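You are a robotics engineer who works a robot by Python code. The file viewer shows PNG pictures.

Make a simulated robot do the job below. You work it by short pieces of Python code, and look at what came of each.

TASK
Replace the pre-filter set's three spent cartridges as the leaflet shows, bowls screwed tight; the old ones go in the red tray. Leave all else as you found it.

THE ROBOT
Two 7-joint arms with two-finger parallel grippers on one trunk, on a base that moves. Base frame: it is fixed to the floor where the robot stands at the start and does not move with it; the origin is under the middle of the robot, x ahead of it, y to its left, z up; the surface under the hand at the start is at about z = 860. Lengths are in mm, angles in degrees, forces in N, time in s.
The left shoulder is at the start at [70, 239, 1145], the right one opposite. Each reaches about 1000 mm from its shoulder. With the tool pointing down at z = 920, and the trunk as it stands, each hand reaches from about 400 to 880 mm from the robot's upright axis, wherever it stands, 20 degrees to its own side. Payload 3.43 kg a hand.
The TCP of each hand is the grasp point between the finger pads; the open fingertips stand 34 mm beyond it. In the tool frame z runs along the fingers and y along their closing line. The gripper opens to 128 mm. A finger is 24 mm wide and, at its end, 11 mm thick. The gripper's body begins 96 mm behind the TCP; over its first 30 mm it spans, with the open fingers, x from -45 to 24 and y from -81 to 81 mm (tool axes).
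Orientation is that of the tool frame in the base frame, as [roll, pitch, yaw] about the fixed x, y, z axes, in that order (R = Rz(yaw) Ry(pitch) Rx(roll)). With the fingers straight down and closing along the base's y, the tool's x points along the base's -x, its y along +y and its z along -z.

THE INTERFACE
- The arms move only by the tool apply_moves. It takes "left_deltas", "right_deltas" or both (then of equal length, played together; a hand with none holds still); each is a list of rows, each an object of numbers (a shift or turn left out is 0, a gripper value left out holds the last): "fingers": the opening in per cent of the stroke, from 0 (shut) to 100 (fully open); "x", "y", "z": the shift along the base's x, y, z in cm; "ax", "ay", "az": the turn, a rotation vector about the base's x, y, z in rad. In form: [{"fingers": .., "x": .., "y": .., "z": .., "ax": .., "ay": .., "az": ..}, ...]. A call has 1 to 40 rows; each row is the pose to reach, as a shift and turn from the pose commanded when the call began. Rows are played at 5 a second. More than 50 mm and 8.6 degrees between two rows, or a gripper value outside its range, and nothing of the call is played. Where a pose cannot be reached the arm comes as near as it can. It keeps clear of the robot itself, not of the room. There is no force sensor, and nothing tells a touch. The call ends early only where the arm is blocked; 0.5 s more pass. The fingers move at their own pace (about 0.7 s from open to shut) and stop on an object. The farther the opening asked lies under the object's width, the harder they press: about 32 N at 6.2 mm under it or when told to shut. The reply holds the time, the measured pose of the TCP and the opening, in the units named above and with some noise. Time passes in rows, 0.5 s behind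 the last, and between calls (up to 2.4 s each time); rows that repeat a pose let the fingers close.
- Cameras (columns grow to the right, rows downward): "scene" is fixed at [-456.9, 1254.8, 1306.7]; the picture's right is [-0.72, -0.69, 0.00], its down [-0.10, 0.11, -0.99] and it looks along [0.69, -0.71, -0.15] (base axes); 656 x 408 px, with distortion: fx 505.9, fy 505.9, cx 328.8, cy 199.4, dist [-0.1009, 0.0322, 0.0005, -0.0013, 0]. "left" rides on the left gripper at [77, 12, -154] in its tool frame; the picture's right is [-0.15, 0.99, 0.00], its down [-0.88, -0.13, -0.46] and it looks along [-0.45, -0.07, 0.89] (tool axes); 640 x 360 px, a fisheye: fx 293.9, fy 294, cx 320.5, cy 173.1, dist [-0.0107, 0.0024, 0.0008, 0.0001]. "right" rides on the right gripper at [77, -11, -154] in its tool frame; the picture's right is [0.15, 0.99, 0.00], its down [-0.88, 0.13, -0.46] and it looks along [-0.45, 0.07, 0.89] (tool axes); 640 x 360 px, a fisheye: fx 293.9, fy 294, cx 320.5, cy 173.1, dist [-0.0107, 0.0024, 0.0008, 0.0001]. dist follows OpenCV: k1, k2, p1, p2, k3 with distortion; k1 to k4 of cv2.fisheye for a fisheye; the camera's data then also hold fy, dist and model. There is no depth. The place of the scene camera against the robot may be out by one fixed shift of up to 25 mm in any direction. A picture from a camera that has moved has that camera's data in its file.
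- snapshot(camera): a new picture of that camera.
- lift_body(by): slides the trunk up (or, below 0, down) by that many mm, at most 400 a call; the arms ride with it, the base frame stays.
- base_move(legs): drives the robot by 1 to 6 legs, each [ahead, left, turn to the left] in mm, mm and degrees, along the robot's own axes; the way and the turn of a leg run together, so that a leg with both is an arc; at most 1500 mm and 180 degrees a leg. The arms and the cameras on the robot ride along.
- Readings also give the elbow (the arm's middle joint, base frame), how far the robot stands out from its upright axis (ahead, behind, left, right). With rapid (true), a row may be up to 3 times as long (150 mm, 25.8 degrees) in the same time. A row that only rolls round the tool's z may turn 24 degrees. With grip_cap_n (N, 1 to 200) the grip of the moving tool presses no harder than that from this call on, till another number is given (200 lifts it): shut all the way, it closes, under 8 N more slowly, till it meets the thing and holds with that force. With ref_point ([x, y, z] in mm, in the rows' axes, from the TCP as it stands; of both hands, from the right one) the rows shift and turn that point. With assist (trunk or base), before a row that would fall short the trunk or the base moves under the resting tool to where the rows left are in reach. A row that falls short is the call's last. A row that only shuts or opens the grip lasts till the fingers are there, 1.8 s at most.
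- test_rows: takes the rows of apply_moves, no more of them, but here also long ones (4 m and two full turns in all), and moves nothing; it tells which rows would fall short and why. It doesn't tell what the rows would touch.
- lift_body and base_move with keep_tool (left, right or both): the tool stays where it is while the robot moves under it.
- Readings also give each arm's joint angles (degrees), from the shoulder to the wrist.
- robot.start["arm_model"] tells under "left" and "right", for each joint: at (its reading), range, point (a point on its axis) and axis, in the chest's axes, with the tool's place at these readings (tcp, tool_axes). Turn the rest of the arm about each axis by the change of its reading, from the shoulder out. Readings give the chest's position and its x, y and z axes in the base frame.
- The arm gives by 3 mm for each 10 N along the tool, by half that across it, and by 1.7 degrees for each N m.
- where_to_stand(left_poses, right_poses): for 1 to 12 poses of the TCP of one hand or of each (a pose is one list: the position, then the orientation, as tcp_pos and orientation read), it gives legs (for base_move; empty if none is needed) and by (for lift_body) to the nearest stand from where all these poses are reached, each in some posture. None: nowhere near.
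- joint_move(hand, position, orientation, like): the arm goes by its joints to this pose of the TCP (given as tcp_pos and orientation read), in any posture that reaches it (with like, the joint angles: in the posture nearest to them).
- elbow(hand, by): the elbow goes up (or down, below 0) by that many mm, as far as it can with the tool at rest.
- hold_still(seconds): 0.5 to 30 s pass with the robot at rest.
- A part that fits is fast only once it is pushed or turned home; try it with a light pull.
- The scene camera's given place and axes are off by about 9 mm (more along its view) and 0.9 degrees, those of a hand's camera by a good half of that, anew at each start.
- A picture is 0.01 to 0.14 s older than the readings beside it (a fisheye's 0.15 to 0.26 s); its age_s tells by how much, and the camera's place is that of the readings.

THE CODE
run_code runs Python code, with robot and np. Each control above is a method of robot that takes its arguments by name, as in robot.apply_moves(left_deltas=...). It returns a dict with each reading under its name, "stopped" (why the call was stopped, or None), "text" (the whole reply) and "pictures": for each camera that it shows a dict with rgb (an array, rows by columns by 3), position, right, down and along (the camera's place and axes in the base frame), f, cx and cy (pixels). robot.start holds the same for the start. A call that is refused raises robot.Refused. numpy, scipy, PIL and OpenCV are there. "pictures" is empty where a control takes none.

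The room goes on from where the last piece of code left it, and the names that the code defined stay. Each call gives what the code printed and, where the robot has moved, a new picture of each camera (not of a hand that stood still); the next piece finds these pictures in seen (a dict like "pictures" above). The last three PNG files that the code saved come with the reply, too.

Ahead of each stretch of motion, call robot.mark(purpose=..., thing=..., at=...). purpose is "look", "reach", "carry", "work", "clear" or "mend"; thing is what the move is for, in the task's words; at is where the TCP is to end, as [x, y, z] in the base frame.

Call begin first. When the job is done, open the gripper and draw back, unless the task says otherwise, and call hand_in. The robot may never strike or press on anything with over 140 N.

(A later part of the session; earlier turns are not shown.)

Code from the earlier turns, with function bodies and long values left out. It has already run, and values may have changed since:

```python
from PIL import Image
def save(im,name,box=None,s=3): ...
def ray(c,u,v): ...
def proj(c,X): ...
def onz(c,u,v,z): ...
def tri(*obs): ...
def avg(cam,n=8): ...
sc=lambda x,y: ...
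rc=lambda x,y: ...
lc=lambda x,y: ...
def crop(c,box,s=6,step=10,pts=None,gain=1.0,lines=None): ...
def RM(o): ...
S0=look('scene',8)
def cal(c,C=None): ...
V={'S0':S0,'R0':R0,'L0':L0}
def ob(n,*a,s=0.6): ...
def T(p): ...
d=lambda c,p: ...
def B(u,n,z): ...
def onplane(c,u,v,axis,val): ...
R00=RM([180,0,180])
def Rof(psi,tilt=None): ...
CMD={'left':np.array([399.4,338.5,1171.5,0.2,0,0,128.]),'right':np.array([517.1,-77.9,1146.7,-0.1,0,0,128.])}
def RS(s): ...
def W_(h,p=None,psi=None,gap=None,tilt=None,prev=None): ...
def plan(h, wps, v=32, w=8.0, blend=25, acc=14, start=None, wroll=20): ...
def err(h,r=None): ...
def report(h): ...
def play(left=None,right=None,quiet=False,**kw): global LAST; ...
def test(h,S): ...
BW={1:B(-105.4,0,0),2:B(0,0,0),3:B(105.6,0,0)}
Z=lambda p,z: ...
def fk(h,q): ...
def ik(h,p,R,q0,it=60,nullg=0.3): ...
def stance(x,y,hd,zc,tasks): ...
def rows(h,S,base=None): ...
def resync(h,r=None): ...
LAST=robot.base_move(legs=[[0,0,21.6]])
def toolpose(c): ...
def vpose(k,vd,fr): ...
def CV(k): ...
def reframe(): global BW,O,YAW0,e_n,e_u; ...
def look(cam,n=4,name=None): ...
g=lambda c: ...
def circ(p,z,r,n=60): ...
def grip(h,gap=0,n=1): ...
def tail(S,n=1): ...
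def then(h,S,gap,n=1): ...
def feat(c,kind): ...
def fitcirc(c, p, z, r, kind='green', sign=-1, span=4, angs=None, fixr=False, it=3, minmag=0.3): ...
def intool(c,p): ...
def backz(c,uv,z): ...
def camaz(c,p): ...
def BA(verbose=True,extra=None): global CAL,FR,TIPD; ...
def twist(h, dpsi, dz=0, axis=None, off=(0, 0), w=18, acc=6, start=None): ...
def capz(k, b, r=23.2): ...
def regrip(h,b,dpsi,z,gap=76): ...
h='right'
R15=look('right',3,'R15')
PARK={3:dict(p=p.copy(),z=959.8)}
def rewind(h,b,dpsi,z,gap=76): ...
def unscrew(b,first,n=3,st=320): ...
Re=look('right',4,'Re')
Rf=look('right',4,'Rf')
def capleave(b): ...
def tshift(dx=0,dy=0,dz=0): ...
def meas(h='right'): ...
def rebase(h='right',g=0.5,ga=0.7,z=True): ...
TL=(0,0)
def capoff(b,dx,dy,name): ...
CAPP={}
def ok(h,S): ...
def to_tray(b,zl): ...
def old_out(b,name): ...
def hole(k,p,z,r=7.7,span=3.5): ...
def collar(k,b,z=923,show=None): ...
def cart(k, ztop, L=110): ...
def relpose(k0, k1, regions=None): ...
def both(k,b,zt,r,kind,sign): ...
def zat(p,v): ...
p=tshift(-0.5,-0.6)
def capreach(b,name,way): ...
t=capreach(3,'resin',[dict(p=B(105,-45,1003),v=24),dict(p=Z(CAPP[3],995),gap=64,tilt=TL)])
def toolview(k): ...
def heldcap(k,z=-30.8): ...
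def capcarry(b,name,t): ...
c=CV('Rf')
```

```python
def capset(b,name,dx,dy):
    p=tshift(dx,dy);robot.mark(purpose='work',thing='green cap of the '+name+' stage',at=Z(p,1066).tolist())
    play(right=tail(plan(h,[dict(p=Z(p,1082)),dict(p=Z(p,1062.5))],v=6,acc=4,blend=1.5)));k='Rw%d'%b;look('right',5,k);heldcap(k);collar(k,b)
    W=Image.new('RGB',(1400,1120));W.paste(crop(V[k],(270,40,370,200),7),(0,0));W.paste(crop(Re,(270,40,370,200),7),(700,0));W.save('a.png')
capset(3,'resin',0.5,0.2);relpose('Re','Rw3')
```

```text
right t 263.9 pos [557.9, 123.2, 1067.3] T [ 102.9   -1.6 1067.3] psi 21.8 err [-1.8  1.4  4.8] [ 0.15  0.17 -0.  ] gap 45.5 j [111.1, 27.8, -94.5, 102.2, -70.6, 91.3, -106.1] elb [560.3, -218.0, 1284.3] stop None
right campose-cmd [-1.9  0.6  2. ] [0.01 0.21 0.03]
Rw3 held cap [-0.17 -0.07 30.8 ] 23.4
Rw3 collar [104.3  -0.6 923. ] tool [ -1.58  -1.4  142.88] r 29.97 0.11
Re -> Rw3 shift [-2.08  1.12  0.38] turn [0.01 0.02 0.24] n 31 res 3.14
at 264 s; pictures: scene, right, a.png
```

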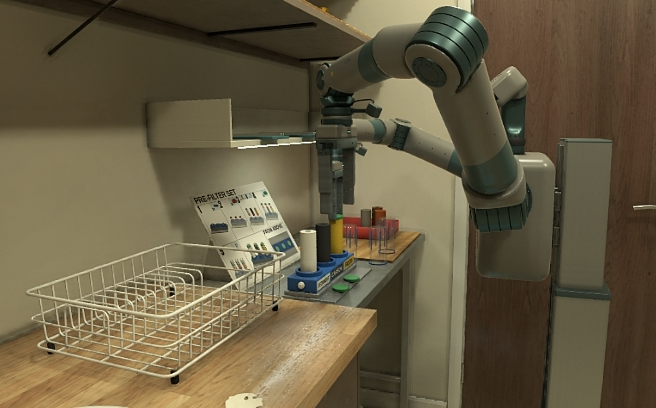

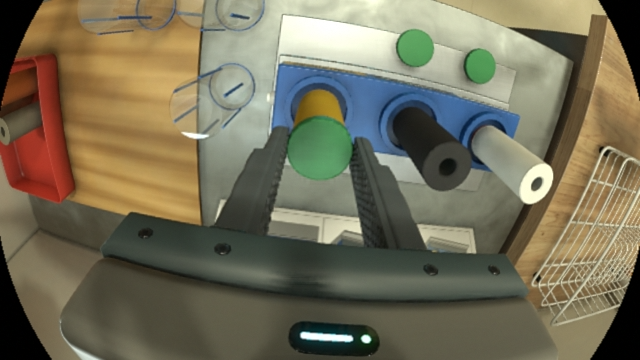

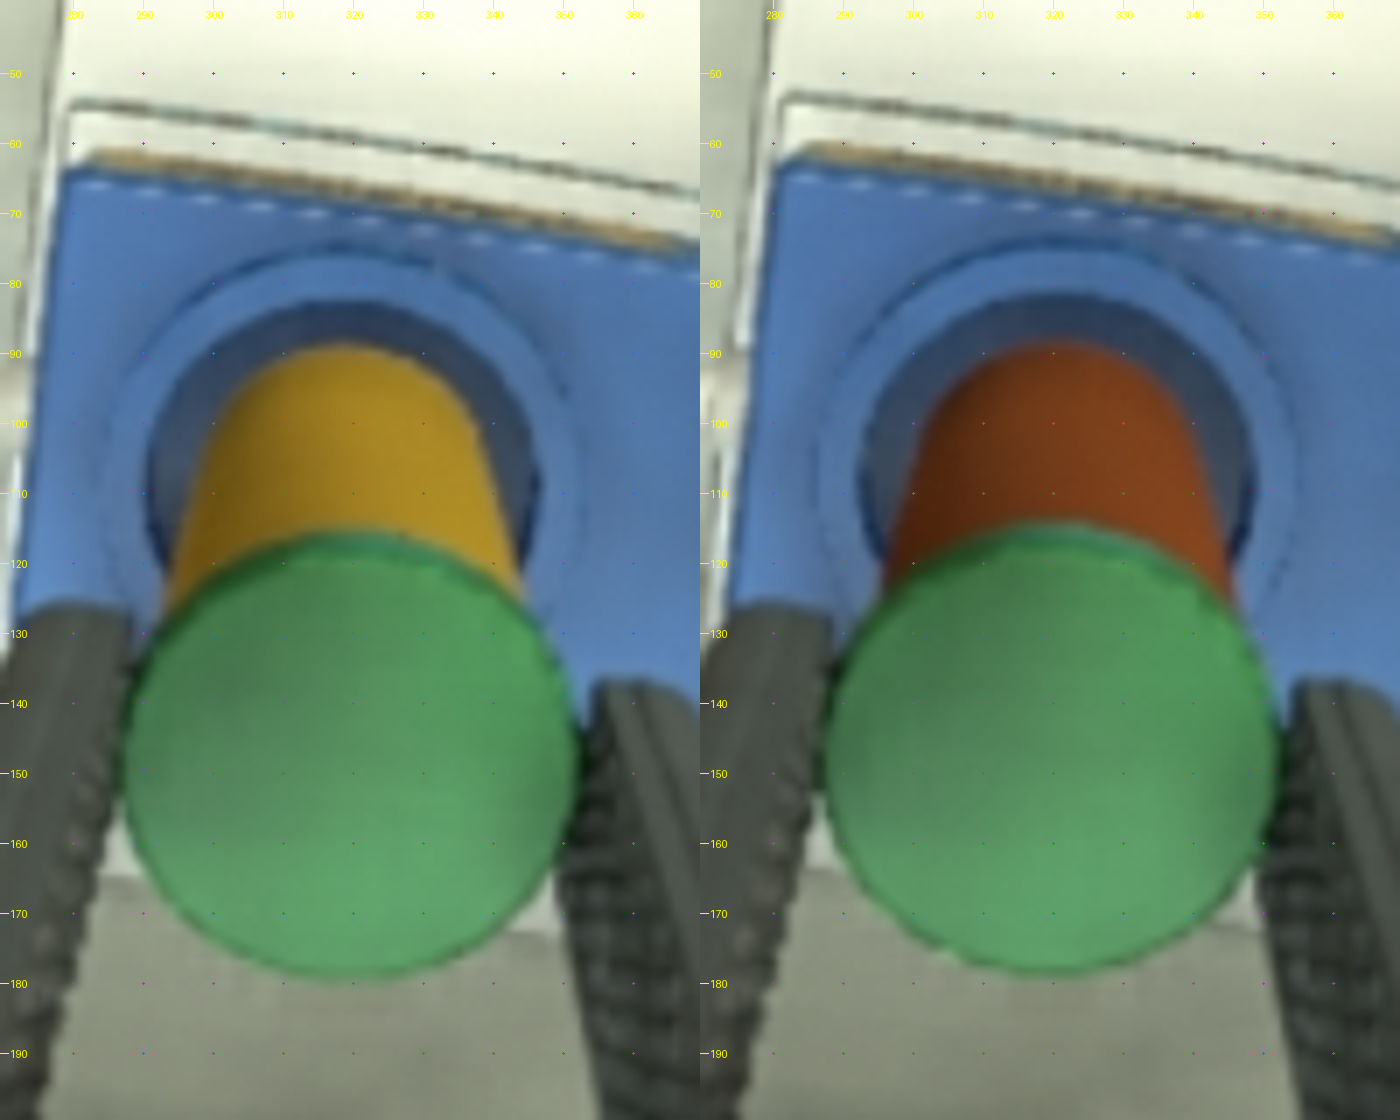

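```python
def caprelease(b,name,dx,dy):
    p=Z(tshift(dx,dy),1066.0)
    robot.mark(purpose='clear',thing='green cap of the '+name+' stage',at=Z(p,1085).tolist())
    play(right=np.array([W_(h,p),W_(h,p),W_(h,p,gap=64)]));k='Rx%d'%b;look('right',5,k);both(k,b,1035.6,23.2,'green',-1)
caprelease(3,'resin',-1.0,-1.0);rebase(g=0.4)
t=capreach(2,'carbon',[dict(p=Z(CMD[h],1086),v=20),dict(p=B(40,-82,1080),tilt=TL),dict(p=Z(CAPP[2],1010))])
```

```text
right t 264.8 pos [561.4, 121.1, 1065.9] T [ 106.1    0.8 1065.9] psi 21.8 err [ 0.4 -0.1 -0.1] [-0.45  0.04  0.1 ] gap 63.5 j [111.3, 27.7, -94.6, 101.9, -70.7, 91.8, -106.3] elb [560.3, -218.0, 1284.3] stop None
right campose-cmd [-1.9  0.5 -0.7] [-0.37 -0.02  0.01]
Rx3 3 top - collar (u,n) [-0.9 -0.2] r 23.04 collar in tool [-0.42  0.29]
rebase [-0.73  0.2  -0.42] [-0.41  0.01  0.05]
right t 267.7 pos [443.5, 186.3, 909.9] T [  1.9 -84.5 909.9] psi 21.8 err [0.6 0.3 2.6] [ 0.22 -0.02  0.1 ] gap 63.5 j [101.0, 15.6, -102.3, 114.6, -84.5, 77.0, -82.7] elb [567.9, -122.0, 1214.9] stop None
right campose-cmd [-0.7  1.2 -1. ] [ 0.28 -0.05  0.02]
cap [  2.2 -84.8 877. ] 23.070593920268227 [-0.07 -1.08 31.12]
at 268 s; pictures: scene, right
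```

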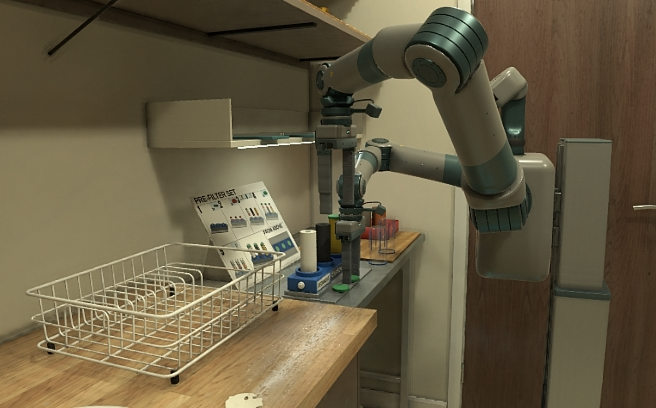

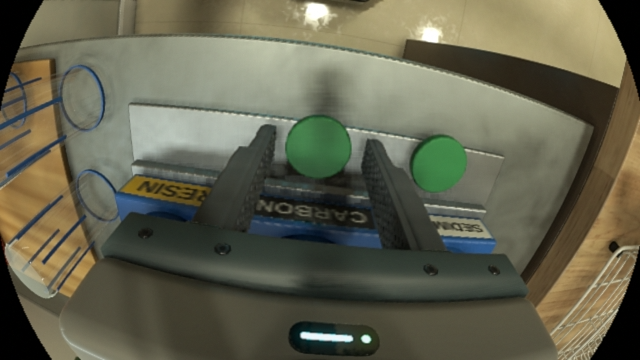

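```python
hc,co,ct=capcarry(2,'carbon',t)
```

```text
right t 268.6 pos [443.5, 187.0, 908.5] T [  1.2 -84.2 908.5] psi 21.8 err [0.2 2.  1.2] [0.09 0.04 0.1 ] gap 45.7 j [101.0, 15.8, -102.3, 114.5, -84.3, 77.2, -83.0] elb [571.9, -118.7, 1215.6] stop None
right t 271.5 pos [523.2, 220.2, 1086.6] T [  -0.1    2.1 1086.6] psi 21.8 err [1.9 0.8 0.6] [ 0.13 -0.06  0.1 ] gap 45.7 j [112.3, 14.5, -93.1, 92.7, -68.6, 91.4, -102.1] elb [548.8, -120.6, 1303.1] stop None
right campose-cmd [0.6 0.3 0.1] [ 0.06  0.01 -0.02]
Rv2 held cap [-0.38  0.1  30.8 ] 23.54
Rv2 collar [ -0.2   0.4 923. ] tool [  1.17  -0.11 163.36] r 29.99 0.1
cartridge top [   0.3   -0.7 1027.8] [ 2.19 -0.49 58.56] 0.11
at 271 s; pictures: scene, right, a.png
```

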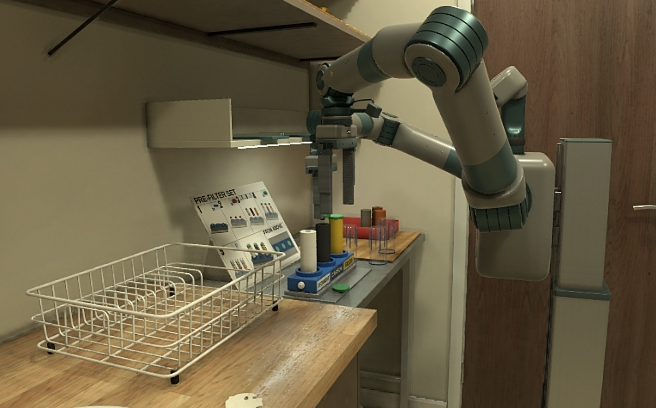

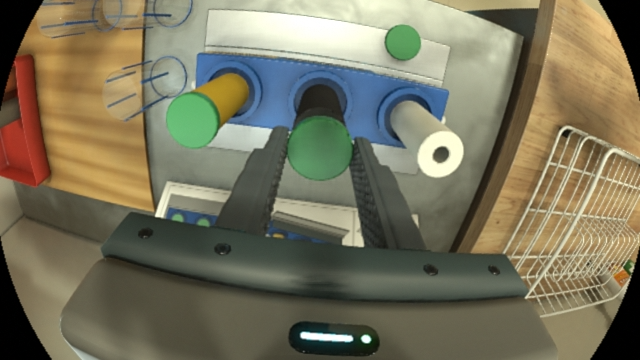

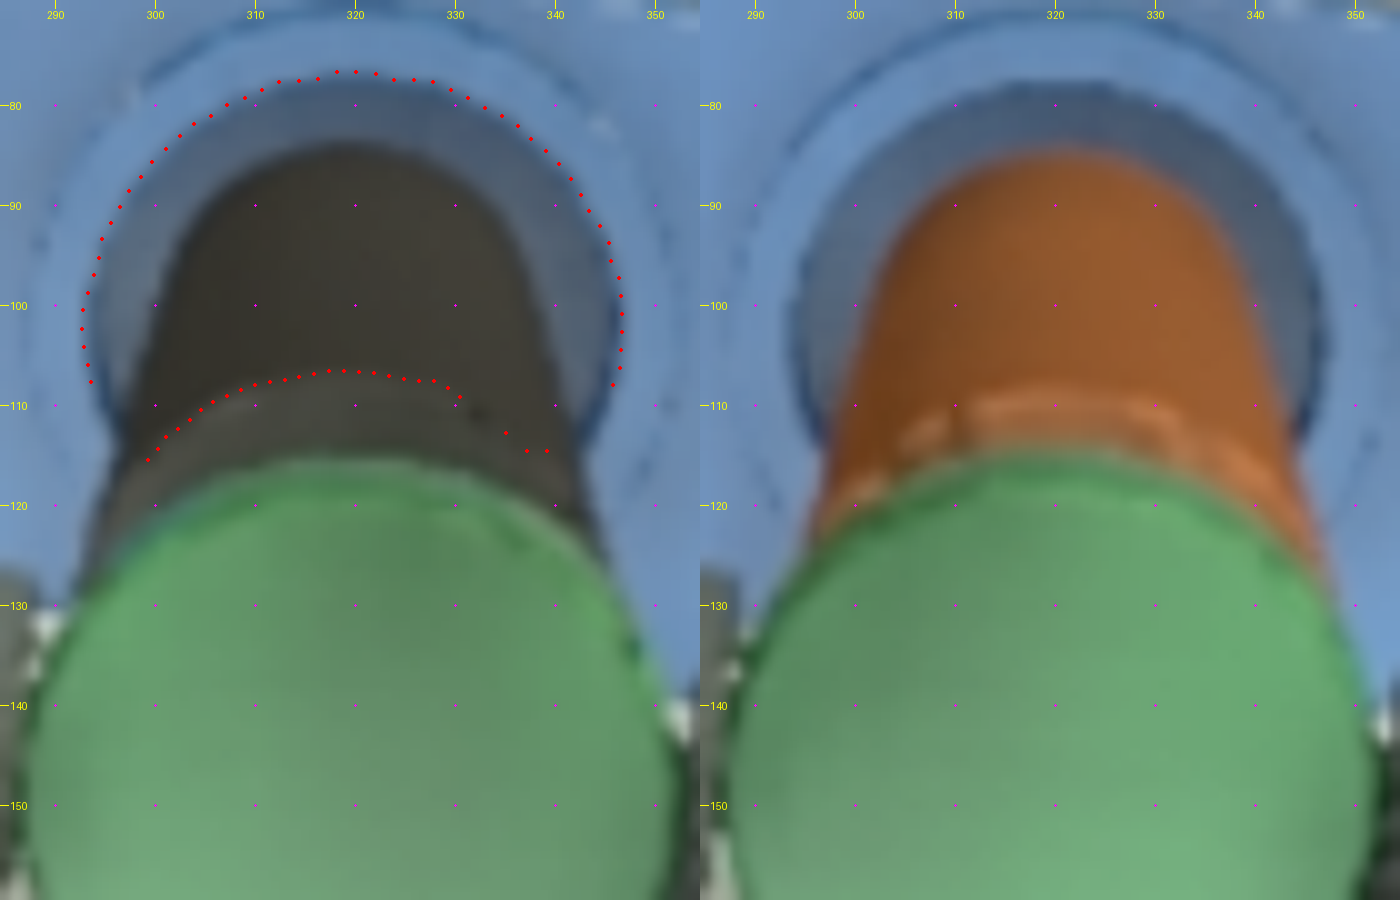

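```python
capset(2,'carbon',1.4,-0.5)
```

```text
right t 272.9 pos [520.9, 217.0, 1066.7] T [   2.    -1.2 1066.7] psi 21.8 err [ 0.7 -1.4  4.2] [-0.11 -0.26  0.1 ] gap 45.7 j [110.7, 14.8, -93.9, 94.7, -70.4, 89.9, -100.9] elb [550.8, -121.0, 1292.3] stop None
right campose-cmd [-0.8  0.6  1.3] [-0.05 -0.33  0.01]
Rw2 held cap [-0.24  0.04 30.8 ] 23.57
Rw2 collar [  1.1   0.  923. ] tool [ -1.     0.2  142.24] r 30.17 0.1
at 273 s; pictures: scene, right, a.png
```

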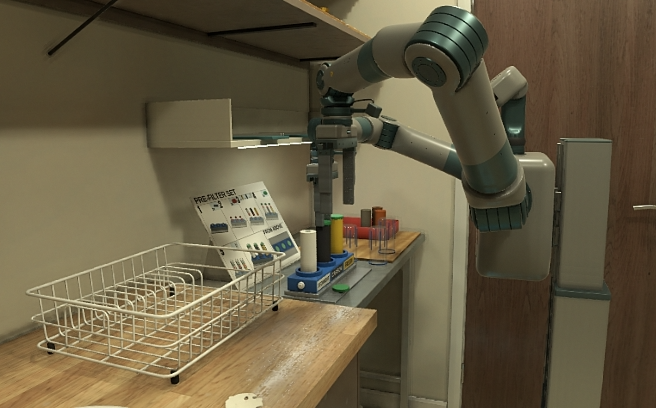

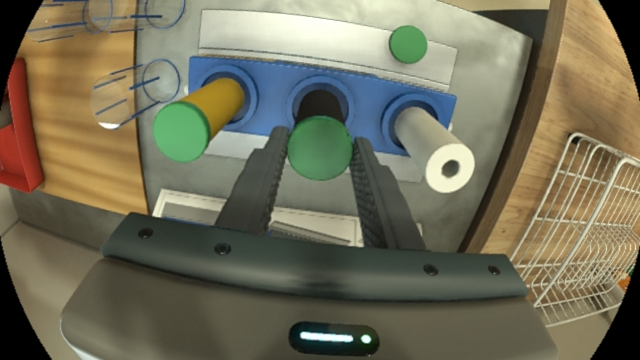

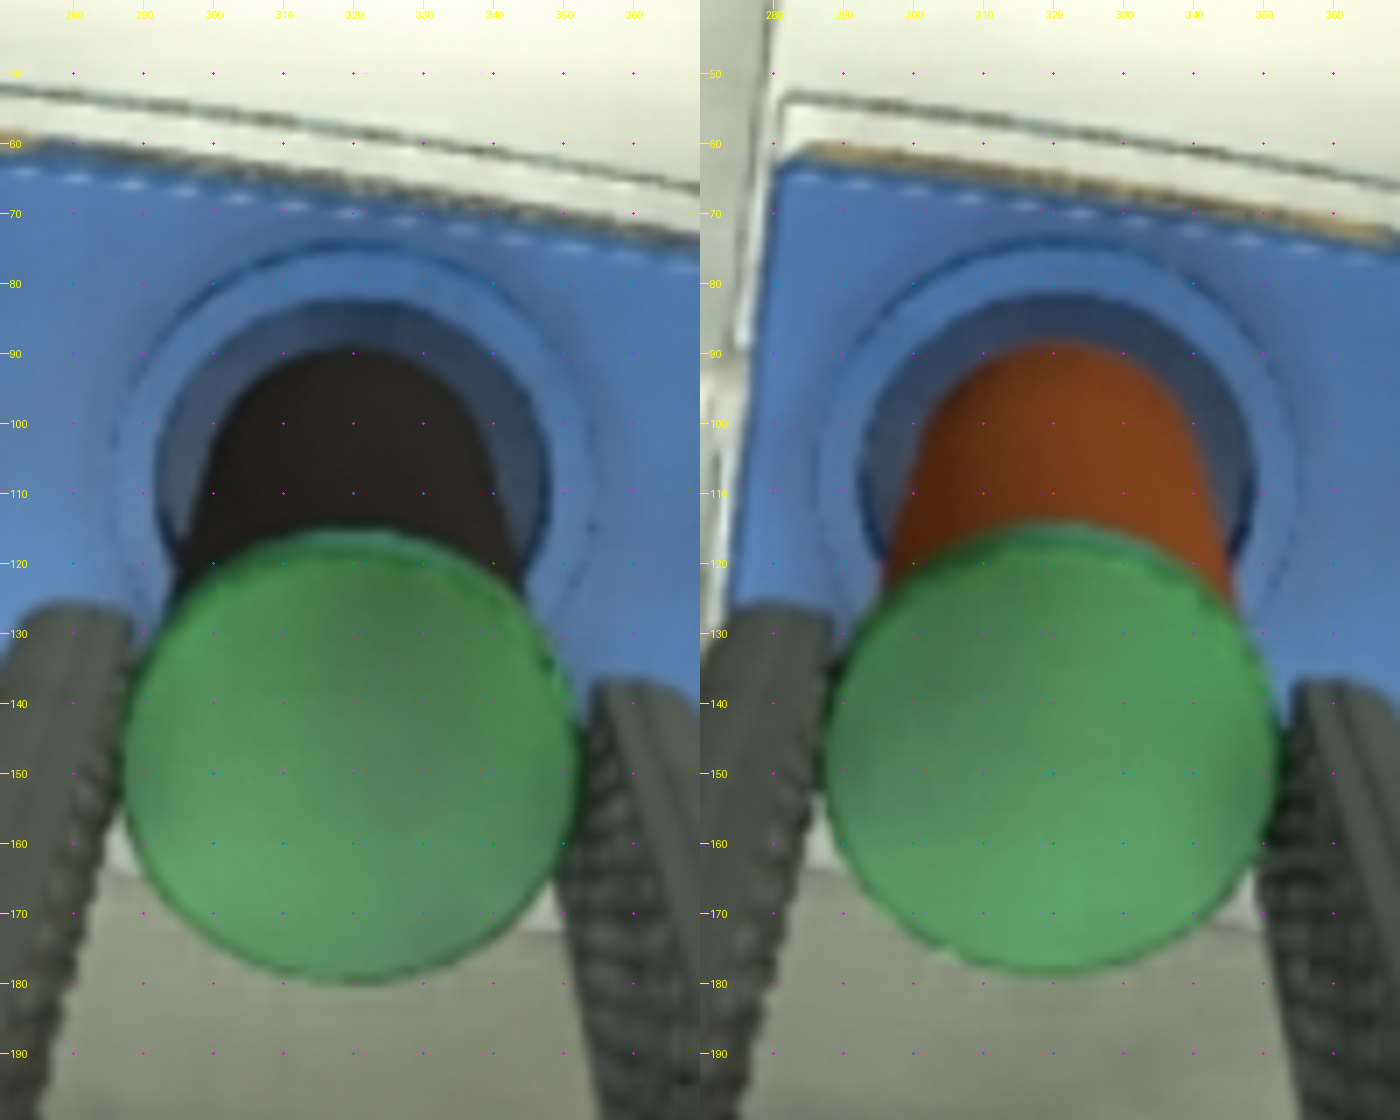

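```python
caprelease(2,'carbon',-0.4,0)
t=capreach(1,'sediment',[dict(p=Z(CMD[h],1086),v=20),dict(p=B(-60,-83,1080),tilt=TL),dict(p=Z(CAPP[1],1010))])
assert np.abs(t[:2]).max()<3
hc,co,ct=capcarry(1,'sediment',t)
```

```text
right t 274.0 pos [521.0, 217.3, 1066.6] T [   1.8   -1.  1066.6] psi 21.8 err [ 0.5 -1.2  0.6] [0.28 0.11 0.2 ] gap 63.5 j [110.6, 15.0, -93.7, 94.6, -70.2, 89.8, -101.0] elb [551.7, -123.0, 1292.3] stop None
right campose-cmd [-0.5  0.6 -2.3] [0.25 0.15 0.03]
Rx2 2 top - collar (u,n) [ 0.3 -0.6] r 23.1 collar in tool [-1.06 -0.83]
right t 277.0 pos [407.1, 271.4, 908.7] T [-90.7 -86.7 908.7] psi 21.8 err [ 0.3 -0.8  1.4] [ 0.13 -0.06  0.2 ] gap 63.5 j [101.3, 3.1, -102.3, 104.0, -81.9, 75.9, -81.3] elb [544.5, -31.2, 1219.3] stop None
right campose-cmd [-1.1  1.1  0.3] [0.19 0.02 0.06]
cap [-92.  -86.4 877. ] 23.273536862576208 [-0.59  0.08 31.15]
right t 277.9 pos [407.7, 272.1, 908.1] T [-91.1 -85.9 908.1] psi 21.8 err [ 0.7 -0.3  0.8] [0.  0.  0.2] gap 45.4 j [101.2, 3.0, -102.3, 103.7, -81.8, 76.1, -81.6] elb [543.0, -32.1, 1221.8] stop None
right t 280.8 pos [482.8, 317.9, 1087.3] T [-105.8    0.8 1087.3] psi 21.8 err [0.5 1.  1.3] [0.  0.  0.2] gap 45.4 j [111.7, 0.7, -92.0, 79.8, -68.6, 92.0, -100.9] elb [513.0, -22.5, 1302.9] stop None
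right campose-cmd [-1.1  1.2  0.4] [ 0.06 -0.01  0.04]
Rv1 held cap [-0.16 -0.06 30.8 ] 23.57
Rv1 collar [-106.1    0.5  923. ] tool [ -0.32  -0.17 163.87] r 29.97 0.12
cartridge top [-106.4    0.2 1027.8] [-0.09  0.18 59.07] 0.05
at 281 s; pictures: scene, right, a.png
```

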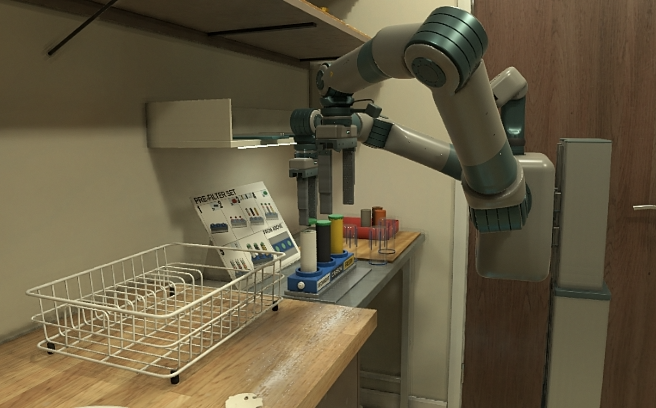

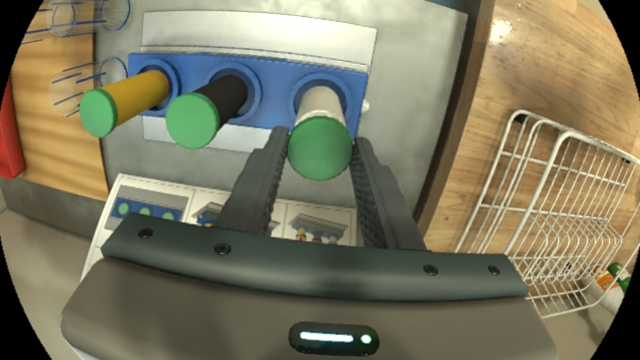

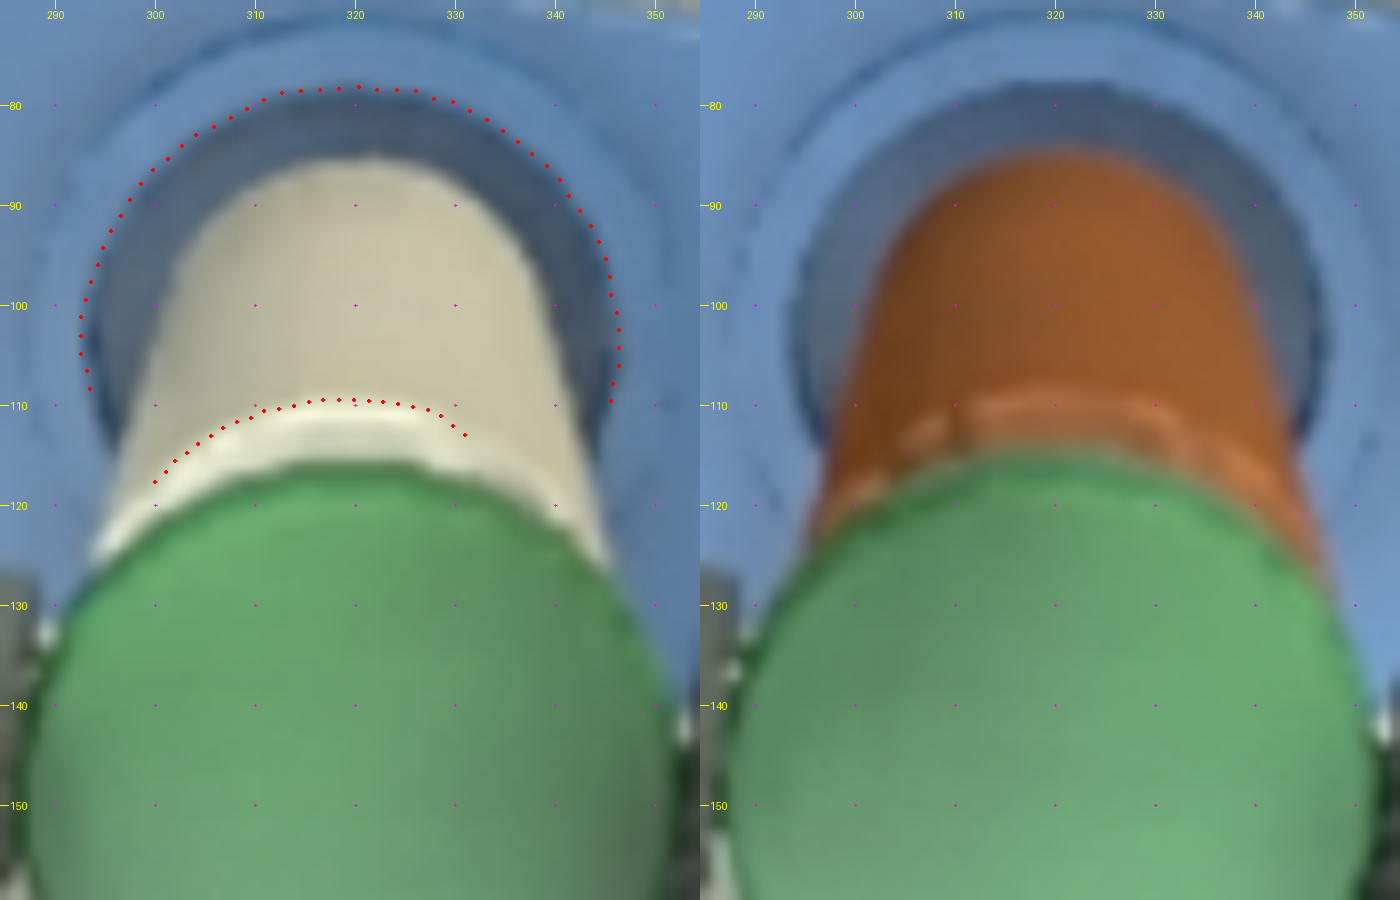

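```python
capset(1,'sediment',-0.4,0)
```

```text
right t 282.3 pos [482.8, 318.0, 1066.5] T [-105.9    0.8 1066.5] psi 21.8 err [0.1 0.9 4. ] [ 0.22 -0.02  0.2 ] gap 45.4 j [110.4, 0.9, -93.7, 81.4, -69.6, 89.6, -100.2] elb [519.6, -17.3, 1294.1] stop None
right campose-cmd [0.7 0.3 0.8] [ 0.21  0.01 -0.03]
Rw1 held cap [-0.08 -0.13 30.8 ] 23.59
Rw1 collar [-104.6    0.2  923. ] tool [  0.97  -1.36 141.91] r 29.94 0.09
at 282 s; pictures: scene, right, a.png
```

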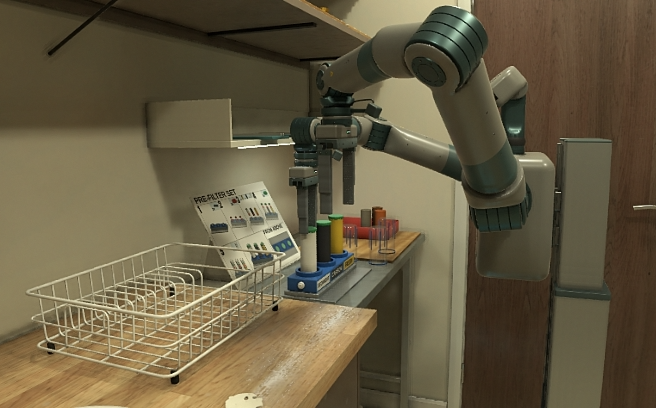

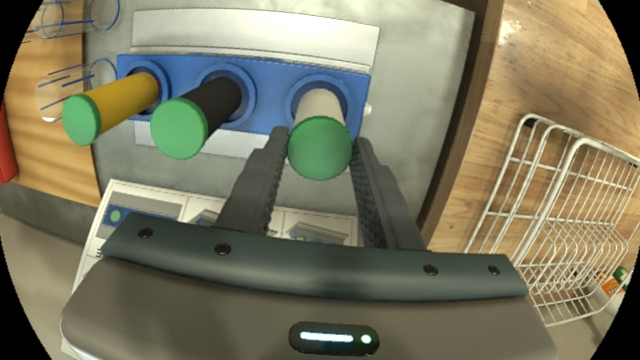

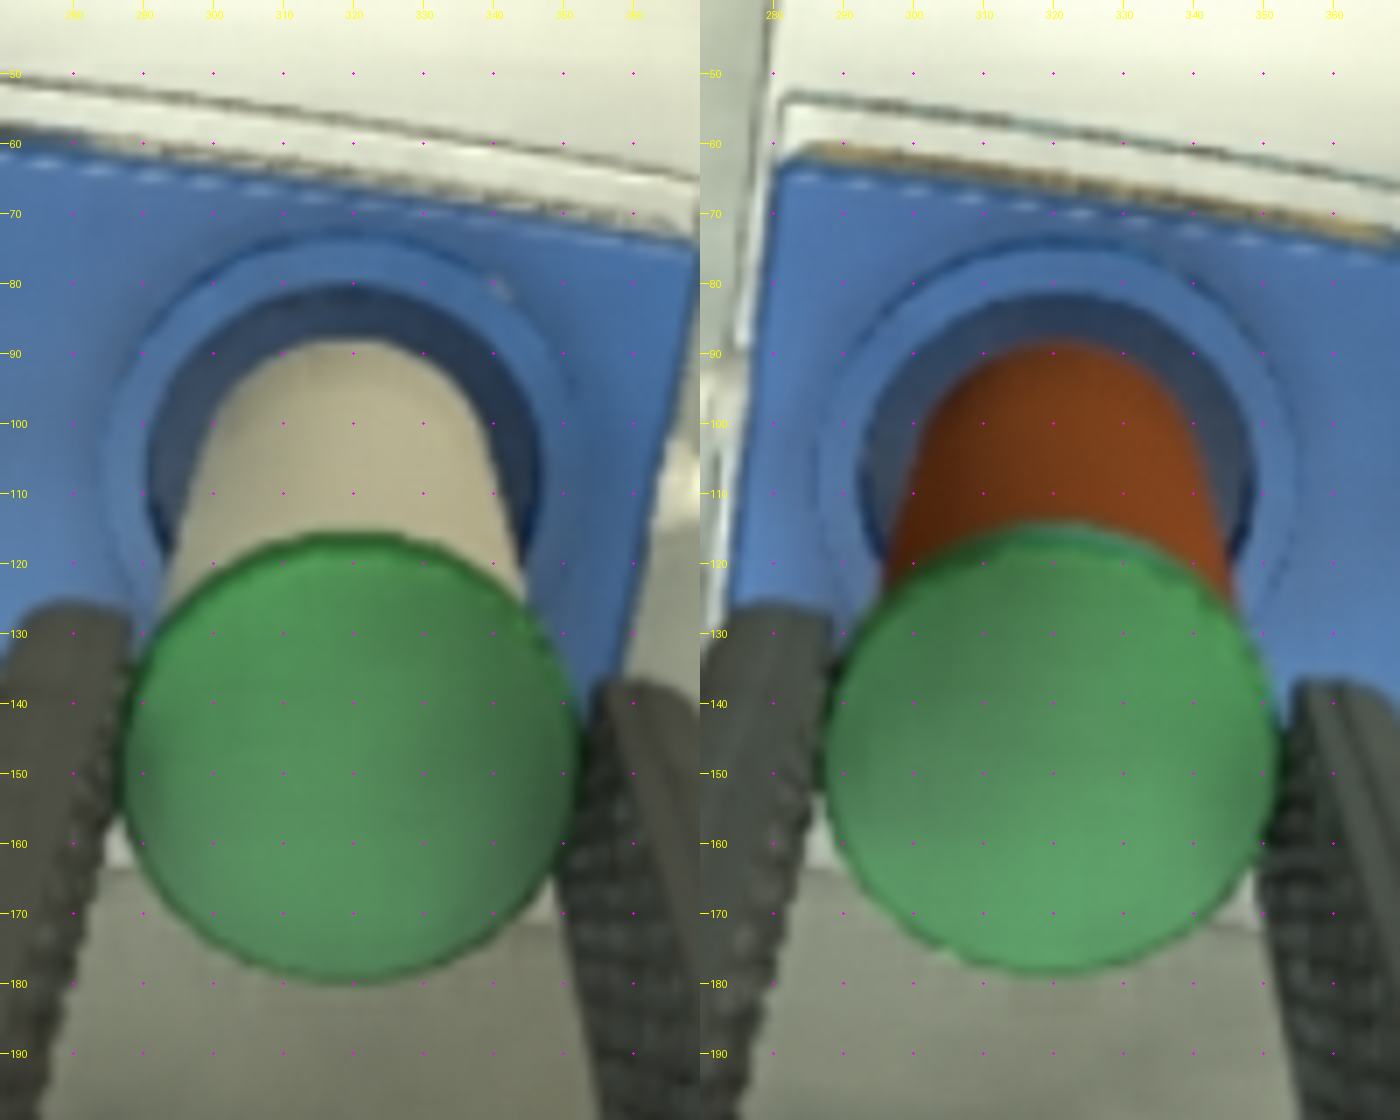

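```python
caprelease(1,'sediment',0.7,-0.7)
NAME={1:'sediment',2:'carbon',3:'resin'}
def ring(k,dz=90):
    c=toolview(k);p,r,e,E=fitcirc(c,[0,0],-dz,30.7,'gray',sign=1,span=3);t=intool(c,p);print(k,'ring in tool',t,round(r,2),round(e,2));return t
def bowlreach(b,way,psi=21.8):
    q=PARK[b]['p'];z=PARK[b]['z']
    robot.mark(purpose='reach',thing='bowl of the '+NAME[b]+' stage',at=Z(q,z).tolist())
    S=plan(h,way+[dict(p=Z(q,z+85),psi=psi,gap=78),dict(p=Z(q,z),v=24)],v=46,blend=20,w=8.3)
    assert ok(h,S);play(right=tail(S));k='Ry%d'%b;look('right',4,k);t=ring(k)
    crop(V[k],(255,60,385,240),5,pts=proj(toolview(k),circ(R00@t,-90,30.7,24))).save('a.png');return t
t=bowlreach(1,[dict(p=Z(CMD[h],1090),v=24),dict(p=B(100,-60,1092),gap=78)])
S5=look('scene',12,'S5')
W=Image.new('RGB',(1400,980));W.paste(crop(S0,(295,205,345,275),14),(0,0));W.paste(crop(S5,(295,205,345,275),14),(700,0));W.save('b.png')
def gcen(c,box):
    f=feat(c,'green')[box[1]:box[3],box[0]:box[2]];f=np.clip(f-8,0,None);f=np.minimum(f,np.percentile(f[f>0],40));v,u=np.mgrid[box[1]:box[3],box[0]:box[2]];return (f*u).sum()/f.sum(),(f*v).sum()/f.sum()
for bx in((297,225,318,235),(319,218,327,227),(331,211,345,220)): print(np.round(gcen(S0,bx),2),np.round(gcen(S5,bx),2))
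```

```text
right t 283.2 pos [483.7, 316.9, 1065.8] T [-104.5    1.3 1065.8] psi 21.8 err [ 1.4  0.7 -0.2] [0.09 0.04 0.2 ] gap 63.6 j [110.5, 1.0, -93.6, 81.5, -69.4, 89.7, -100.2] elb [518.6, -23.7, 1295.6] stop None
right campose-cmd [-1.2 -0.8 -0.1] [0.07 0.11 0.11]
Rx1 1 top - collar (u,n) [-0.5  0.2] r 23.06 collar in tool [-0.14 -0.68]
right t 287.5 pos [546.9, -125.0, 969.9] T [ 329.3 -103.9  969.9] psi 21.8 err [ 1.3 -0.4  0.6] [0.11 0.26 0.1 ] gap 77.1 j [105.4, 63.8, -97.3, 128.3, -80.7, 90.7, -115.9] elb [490.6, -460.4, 1197.2] stop None
right campose-cmd [-0.2 -1.1 -1.6] [0.16 0.13 0.04]
Ry1 ring in tool [-0.41  1.11 90.  ] 30.58 0.22
[308.17 229.47] [309.12 229.32]
[322.5  222.72] [322.5  223.16]
[335.93 216.33] [336.03 216.21]
at 288 s; pictures: scene, right, a.png, b.png
```

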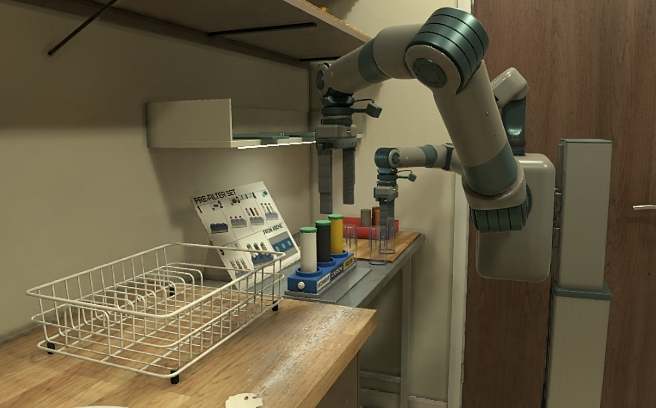

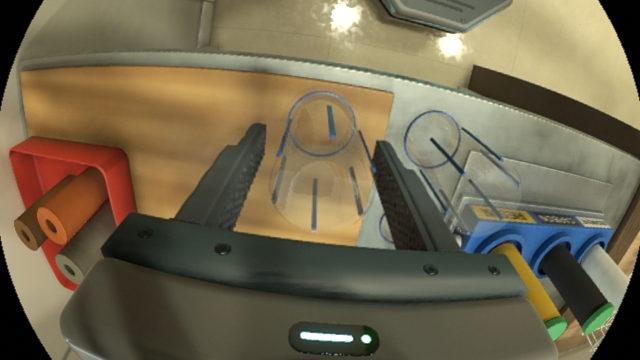

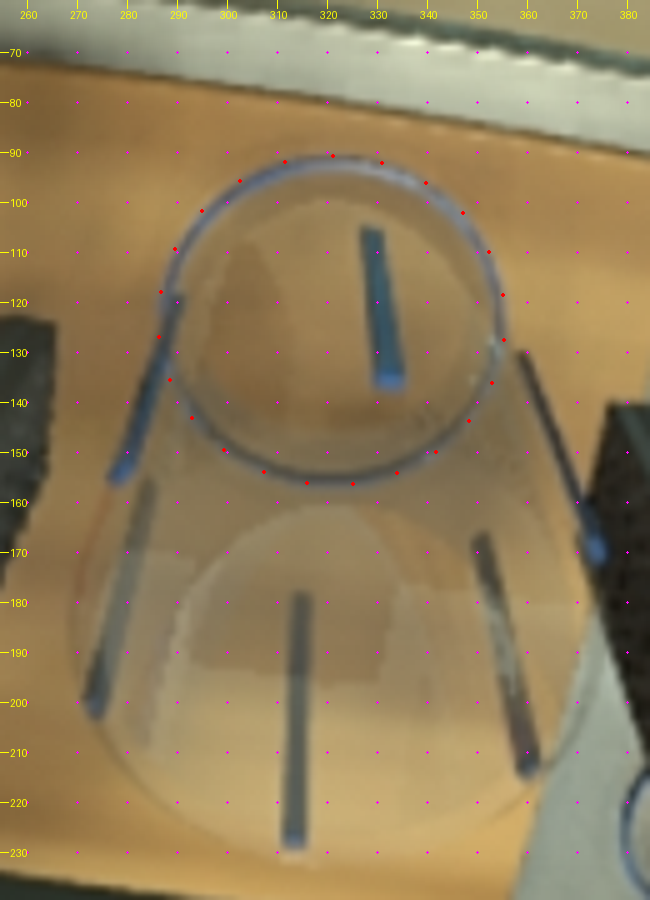

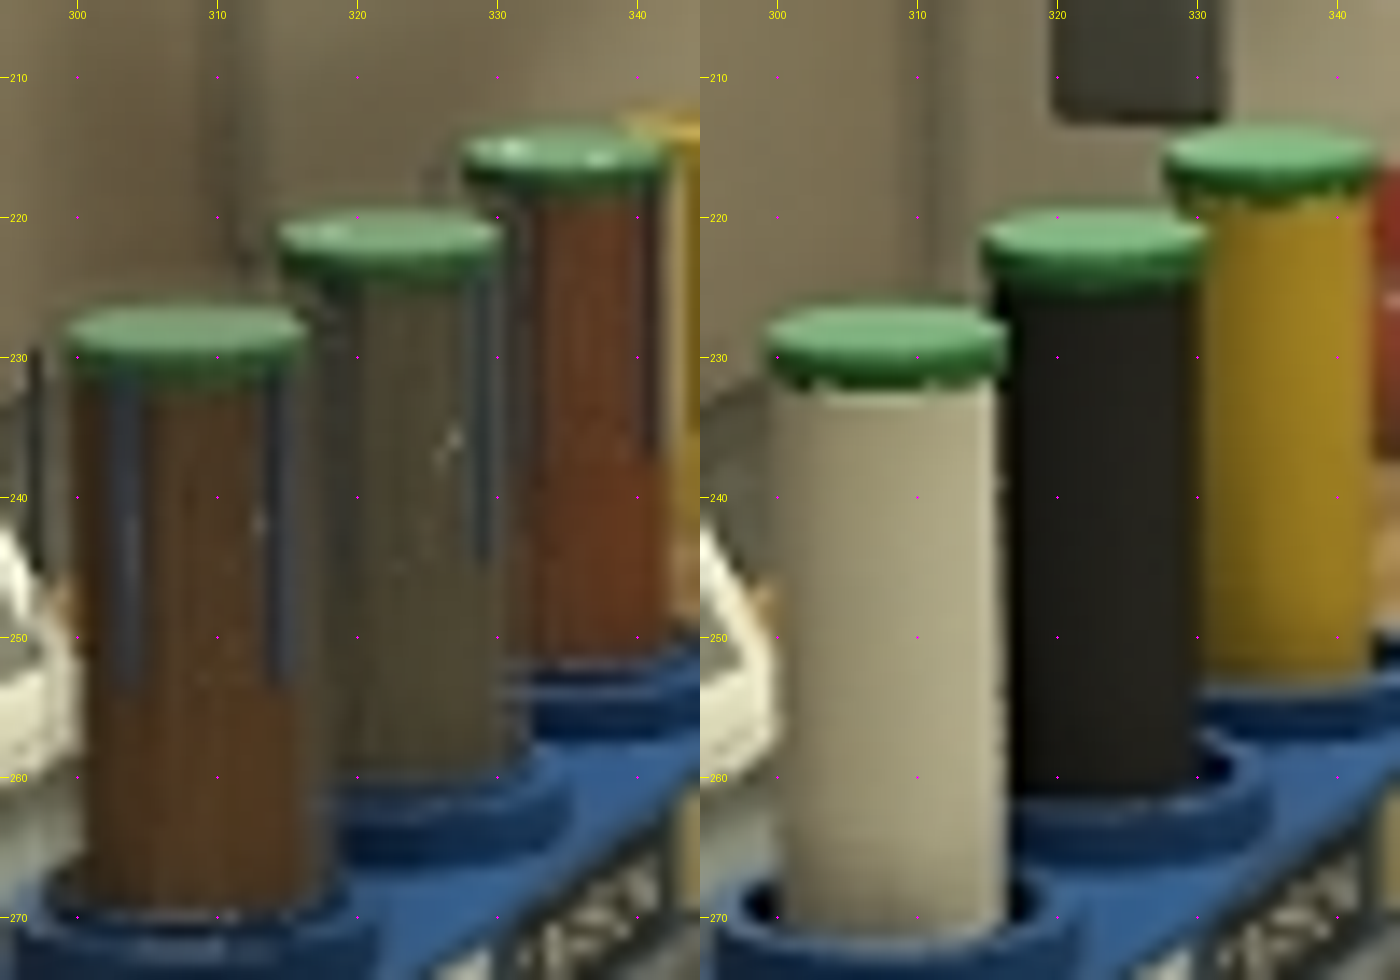

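```python
def bowlcarry(b,t,way):
    p=tshift(t[0],t[1]+0.2)
    play(right=np.array([W_(h,p,gap=0)]));assert 54<LAST['right_finger_gap']<60
    robot.mark(purpose='carry',thing='bowl of the '+NAME[b]+' stage',at=Z(BW[b],1026).tolist())
    S=plan(h,way+[dict(p=Z(BW[b],1170),psi=83),dict(p=Z(BW[b],1150),v=14)],v=44,blend=16,acc=12,w=8.3)
    assert ok(h,S);play(right=tail(S));k='Rz%d'%b;look('right',6,k);rg=ring(k)
    c=CV(k);q,r,e,E=fitcirc(c,BW[b],1035.6,23.1,angs=camaz(c,BW[b])+np.arange(50,311,5));cp=intool(c,q);print('cap',T(q),cp,round(r,2))
    crop(V[k],(265,50,375,180),8,gain=1.2,pts=np.concatenate([proj(c,E),proj(toolview(k),circ(R00@rg,-90,30.7,24))])).save('a.png');return rg,cp
rg,cp=bowlcarry(1,t,[dict(p=Z(CMD[h],1130),v=32,psi=30,tilt=TL),dict(p=B(190,-65,1170),psi=48)])
```

```text
right t 288.5 pos [546.2, -124.9, 970.4] T [ 329.  -104.5  970.4] psi 21.8 err [ 0.8 -1.6  1.1] [0.11 0.26 0.1 ] gap 57.6 j [105.3, 63.5, -97.2, 128.2, -80.6, 90.7, -115.6] elb [490.3, -455.2, 1199.2] stop None
right t 293.6 pos [482.2, 316.6, 1150.3] T [-104.8   -0.2 1150.3] psi 83.0 err [-0.1 -0.3  0.3] [-0.17  0.22 -0.  ] gap 57.6 j [113.2, -0.6, -84.9, 74.0, -68.6, 100.5, -163.5] elb [509.0, -13.6, 1316.0] stop None
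right campose-cmd [-0.2  0.3 -0.8] [-0.13  0.29  0.03]
Rz1 ring in tool [ 0.11 -0.35 90.  ] 30.67 0.15
cap [-104.8    0.1 1035.6] [ -0.18  -0.87 114.17] 23.28
at 294 s; pictures: scene, right, a.png
```

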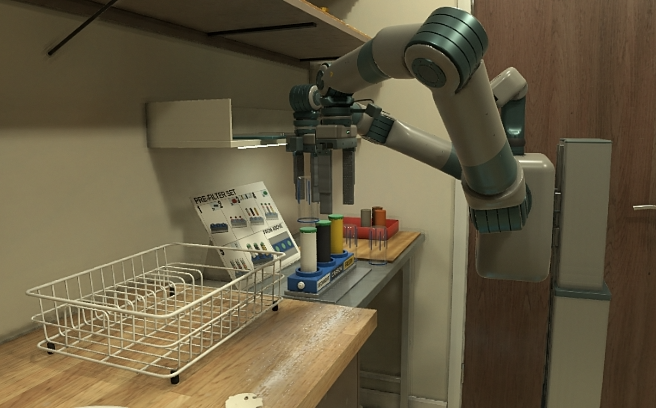

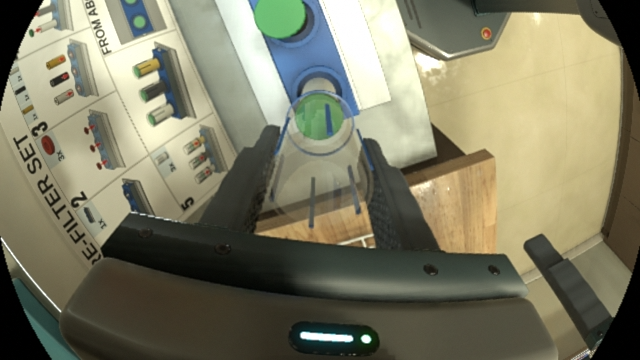

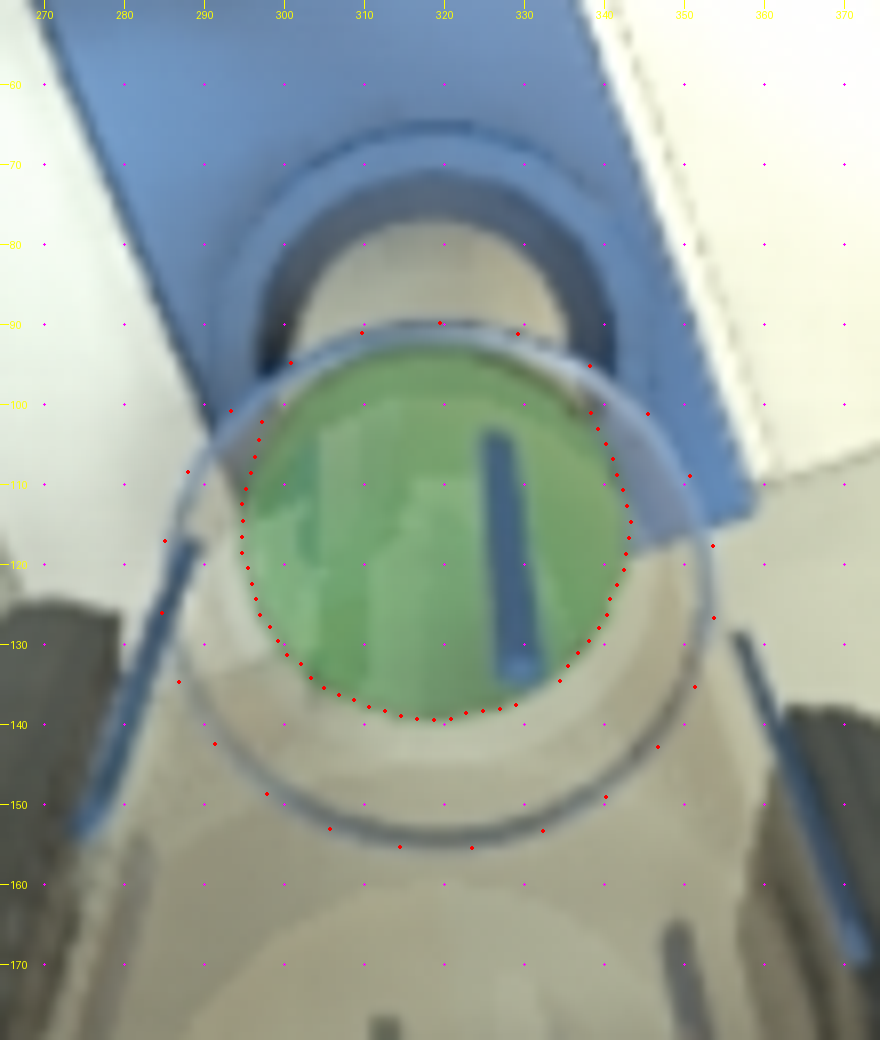

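```python
def bowldown(b,dx,dy):
    p=tshift(dx,dy);rebase(g=0,ga=0.7)
    S=plan(h,[dict(p=Z(p,1132),v=8,tilt=TL),dict(p=Z(p,1042),v=24),dict(p=Z(p,1022),v=7)],v=24,acc=7,blend=4)
    play(right=tail(S));k='Rd%d'%b;look('right',4,k);capz(k,b)
    W=Image.new('RGB',(1400,1190));W.paste(crop(V[k],(270,70,370,240),7),(0,0));W.paste(crop(R15,(270,70,370,240),7),(700,0));W.save('a.png')
bowldown(1,-0.2,-0.4)
```

```text
rebase [-0.15 -0.03 -0.23] [-0.15  0.26  0.01]
right t 296.3 pos [483.0, 317.0, 1024.1] T [-104.9    0.7 1024.1] psi 83.0 err [ 0.3 -0.1  2.1] [-0.01 -0.1   0.1 ] gap 57.5 j [104.3, 1.4, -90.8, 83.8, -76.0, 91.0, -158.8] elb [534.5, -21.9, 1247.9] stop None
right campose-cmd [-0.7  0.7  1.4] [0.02 0.03 0.09]
Rd1 cap at given z [  0.61  -0.37 -11.84] 22.67 by size [-1.21 -0.13 -8.42] tcp [ 482.53  317.41 1023.76]
at 296 s; pictures: scene, right, a.png
```

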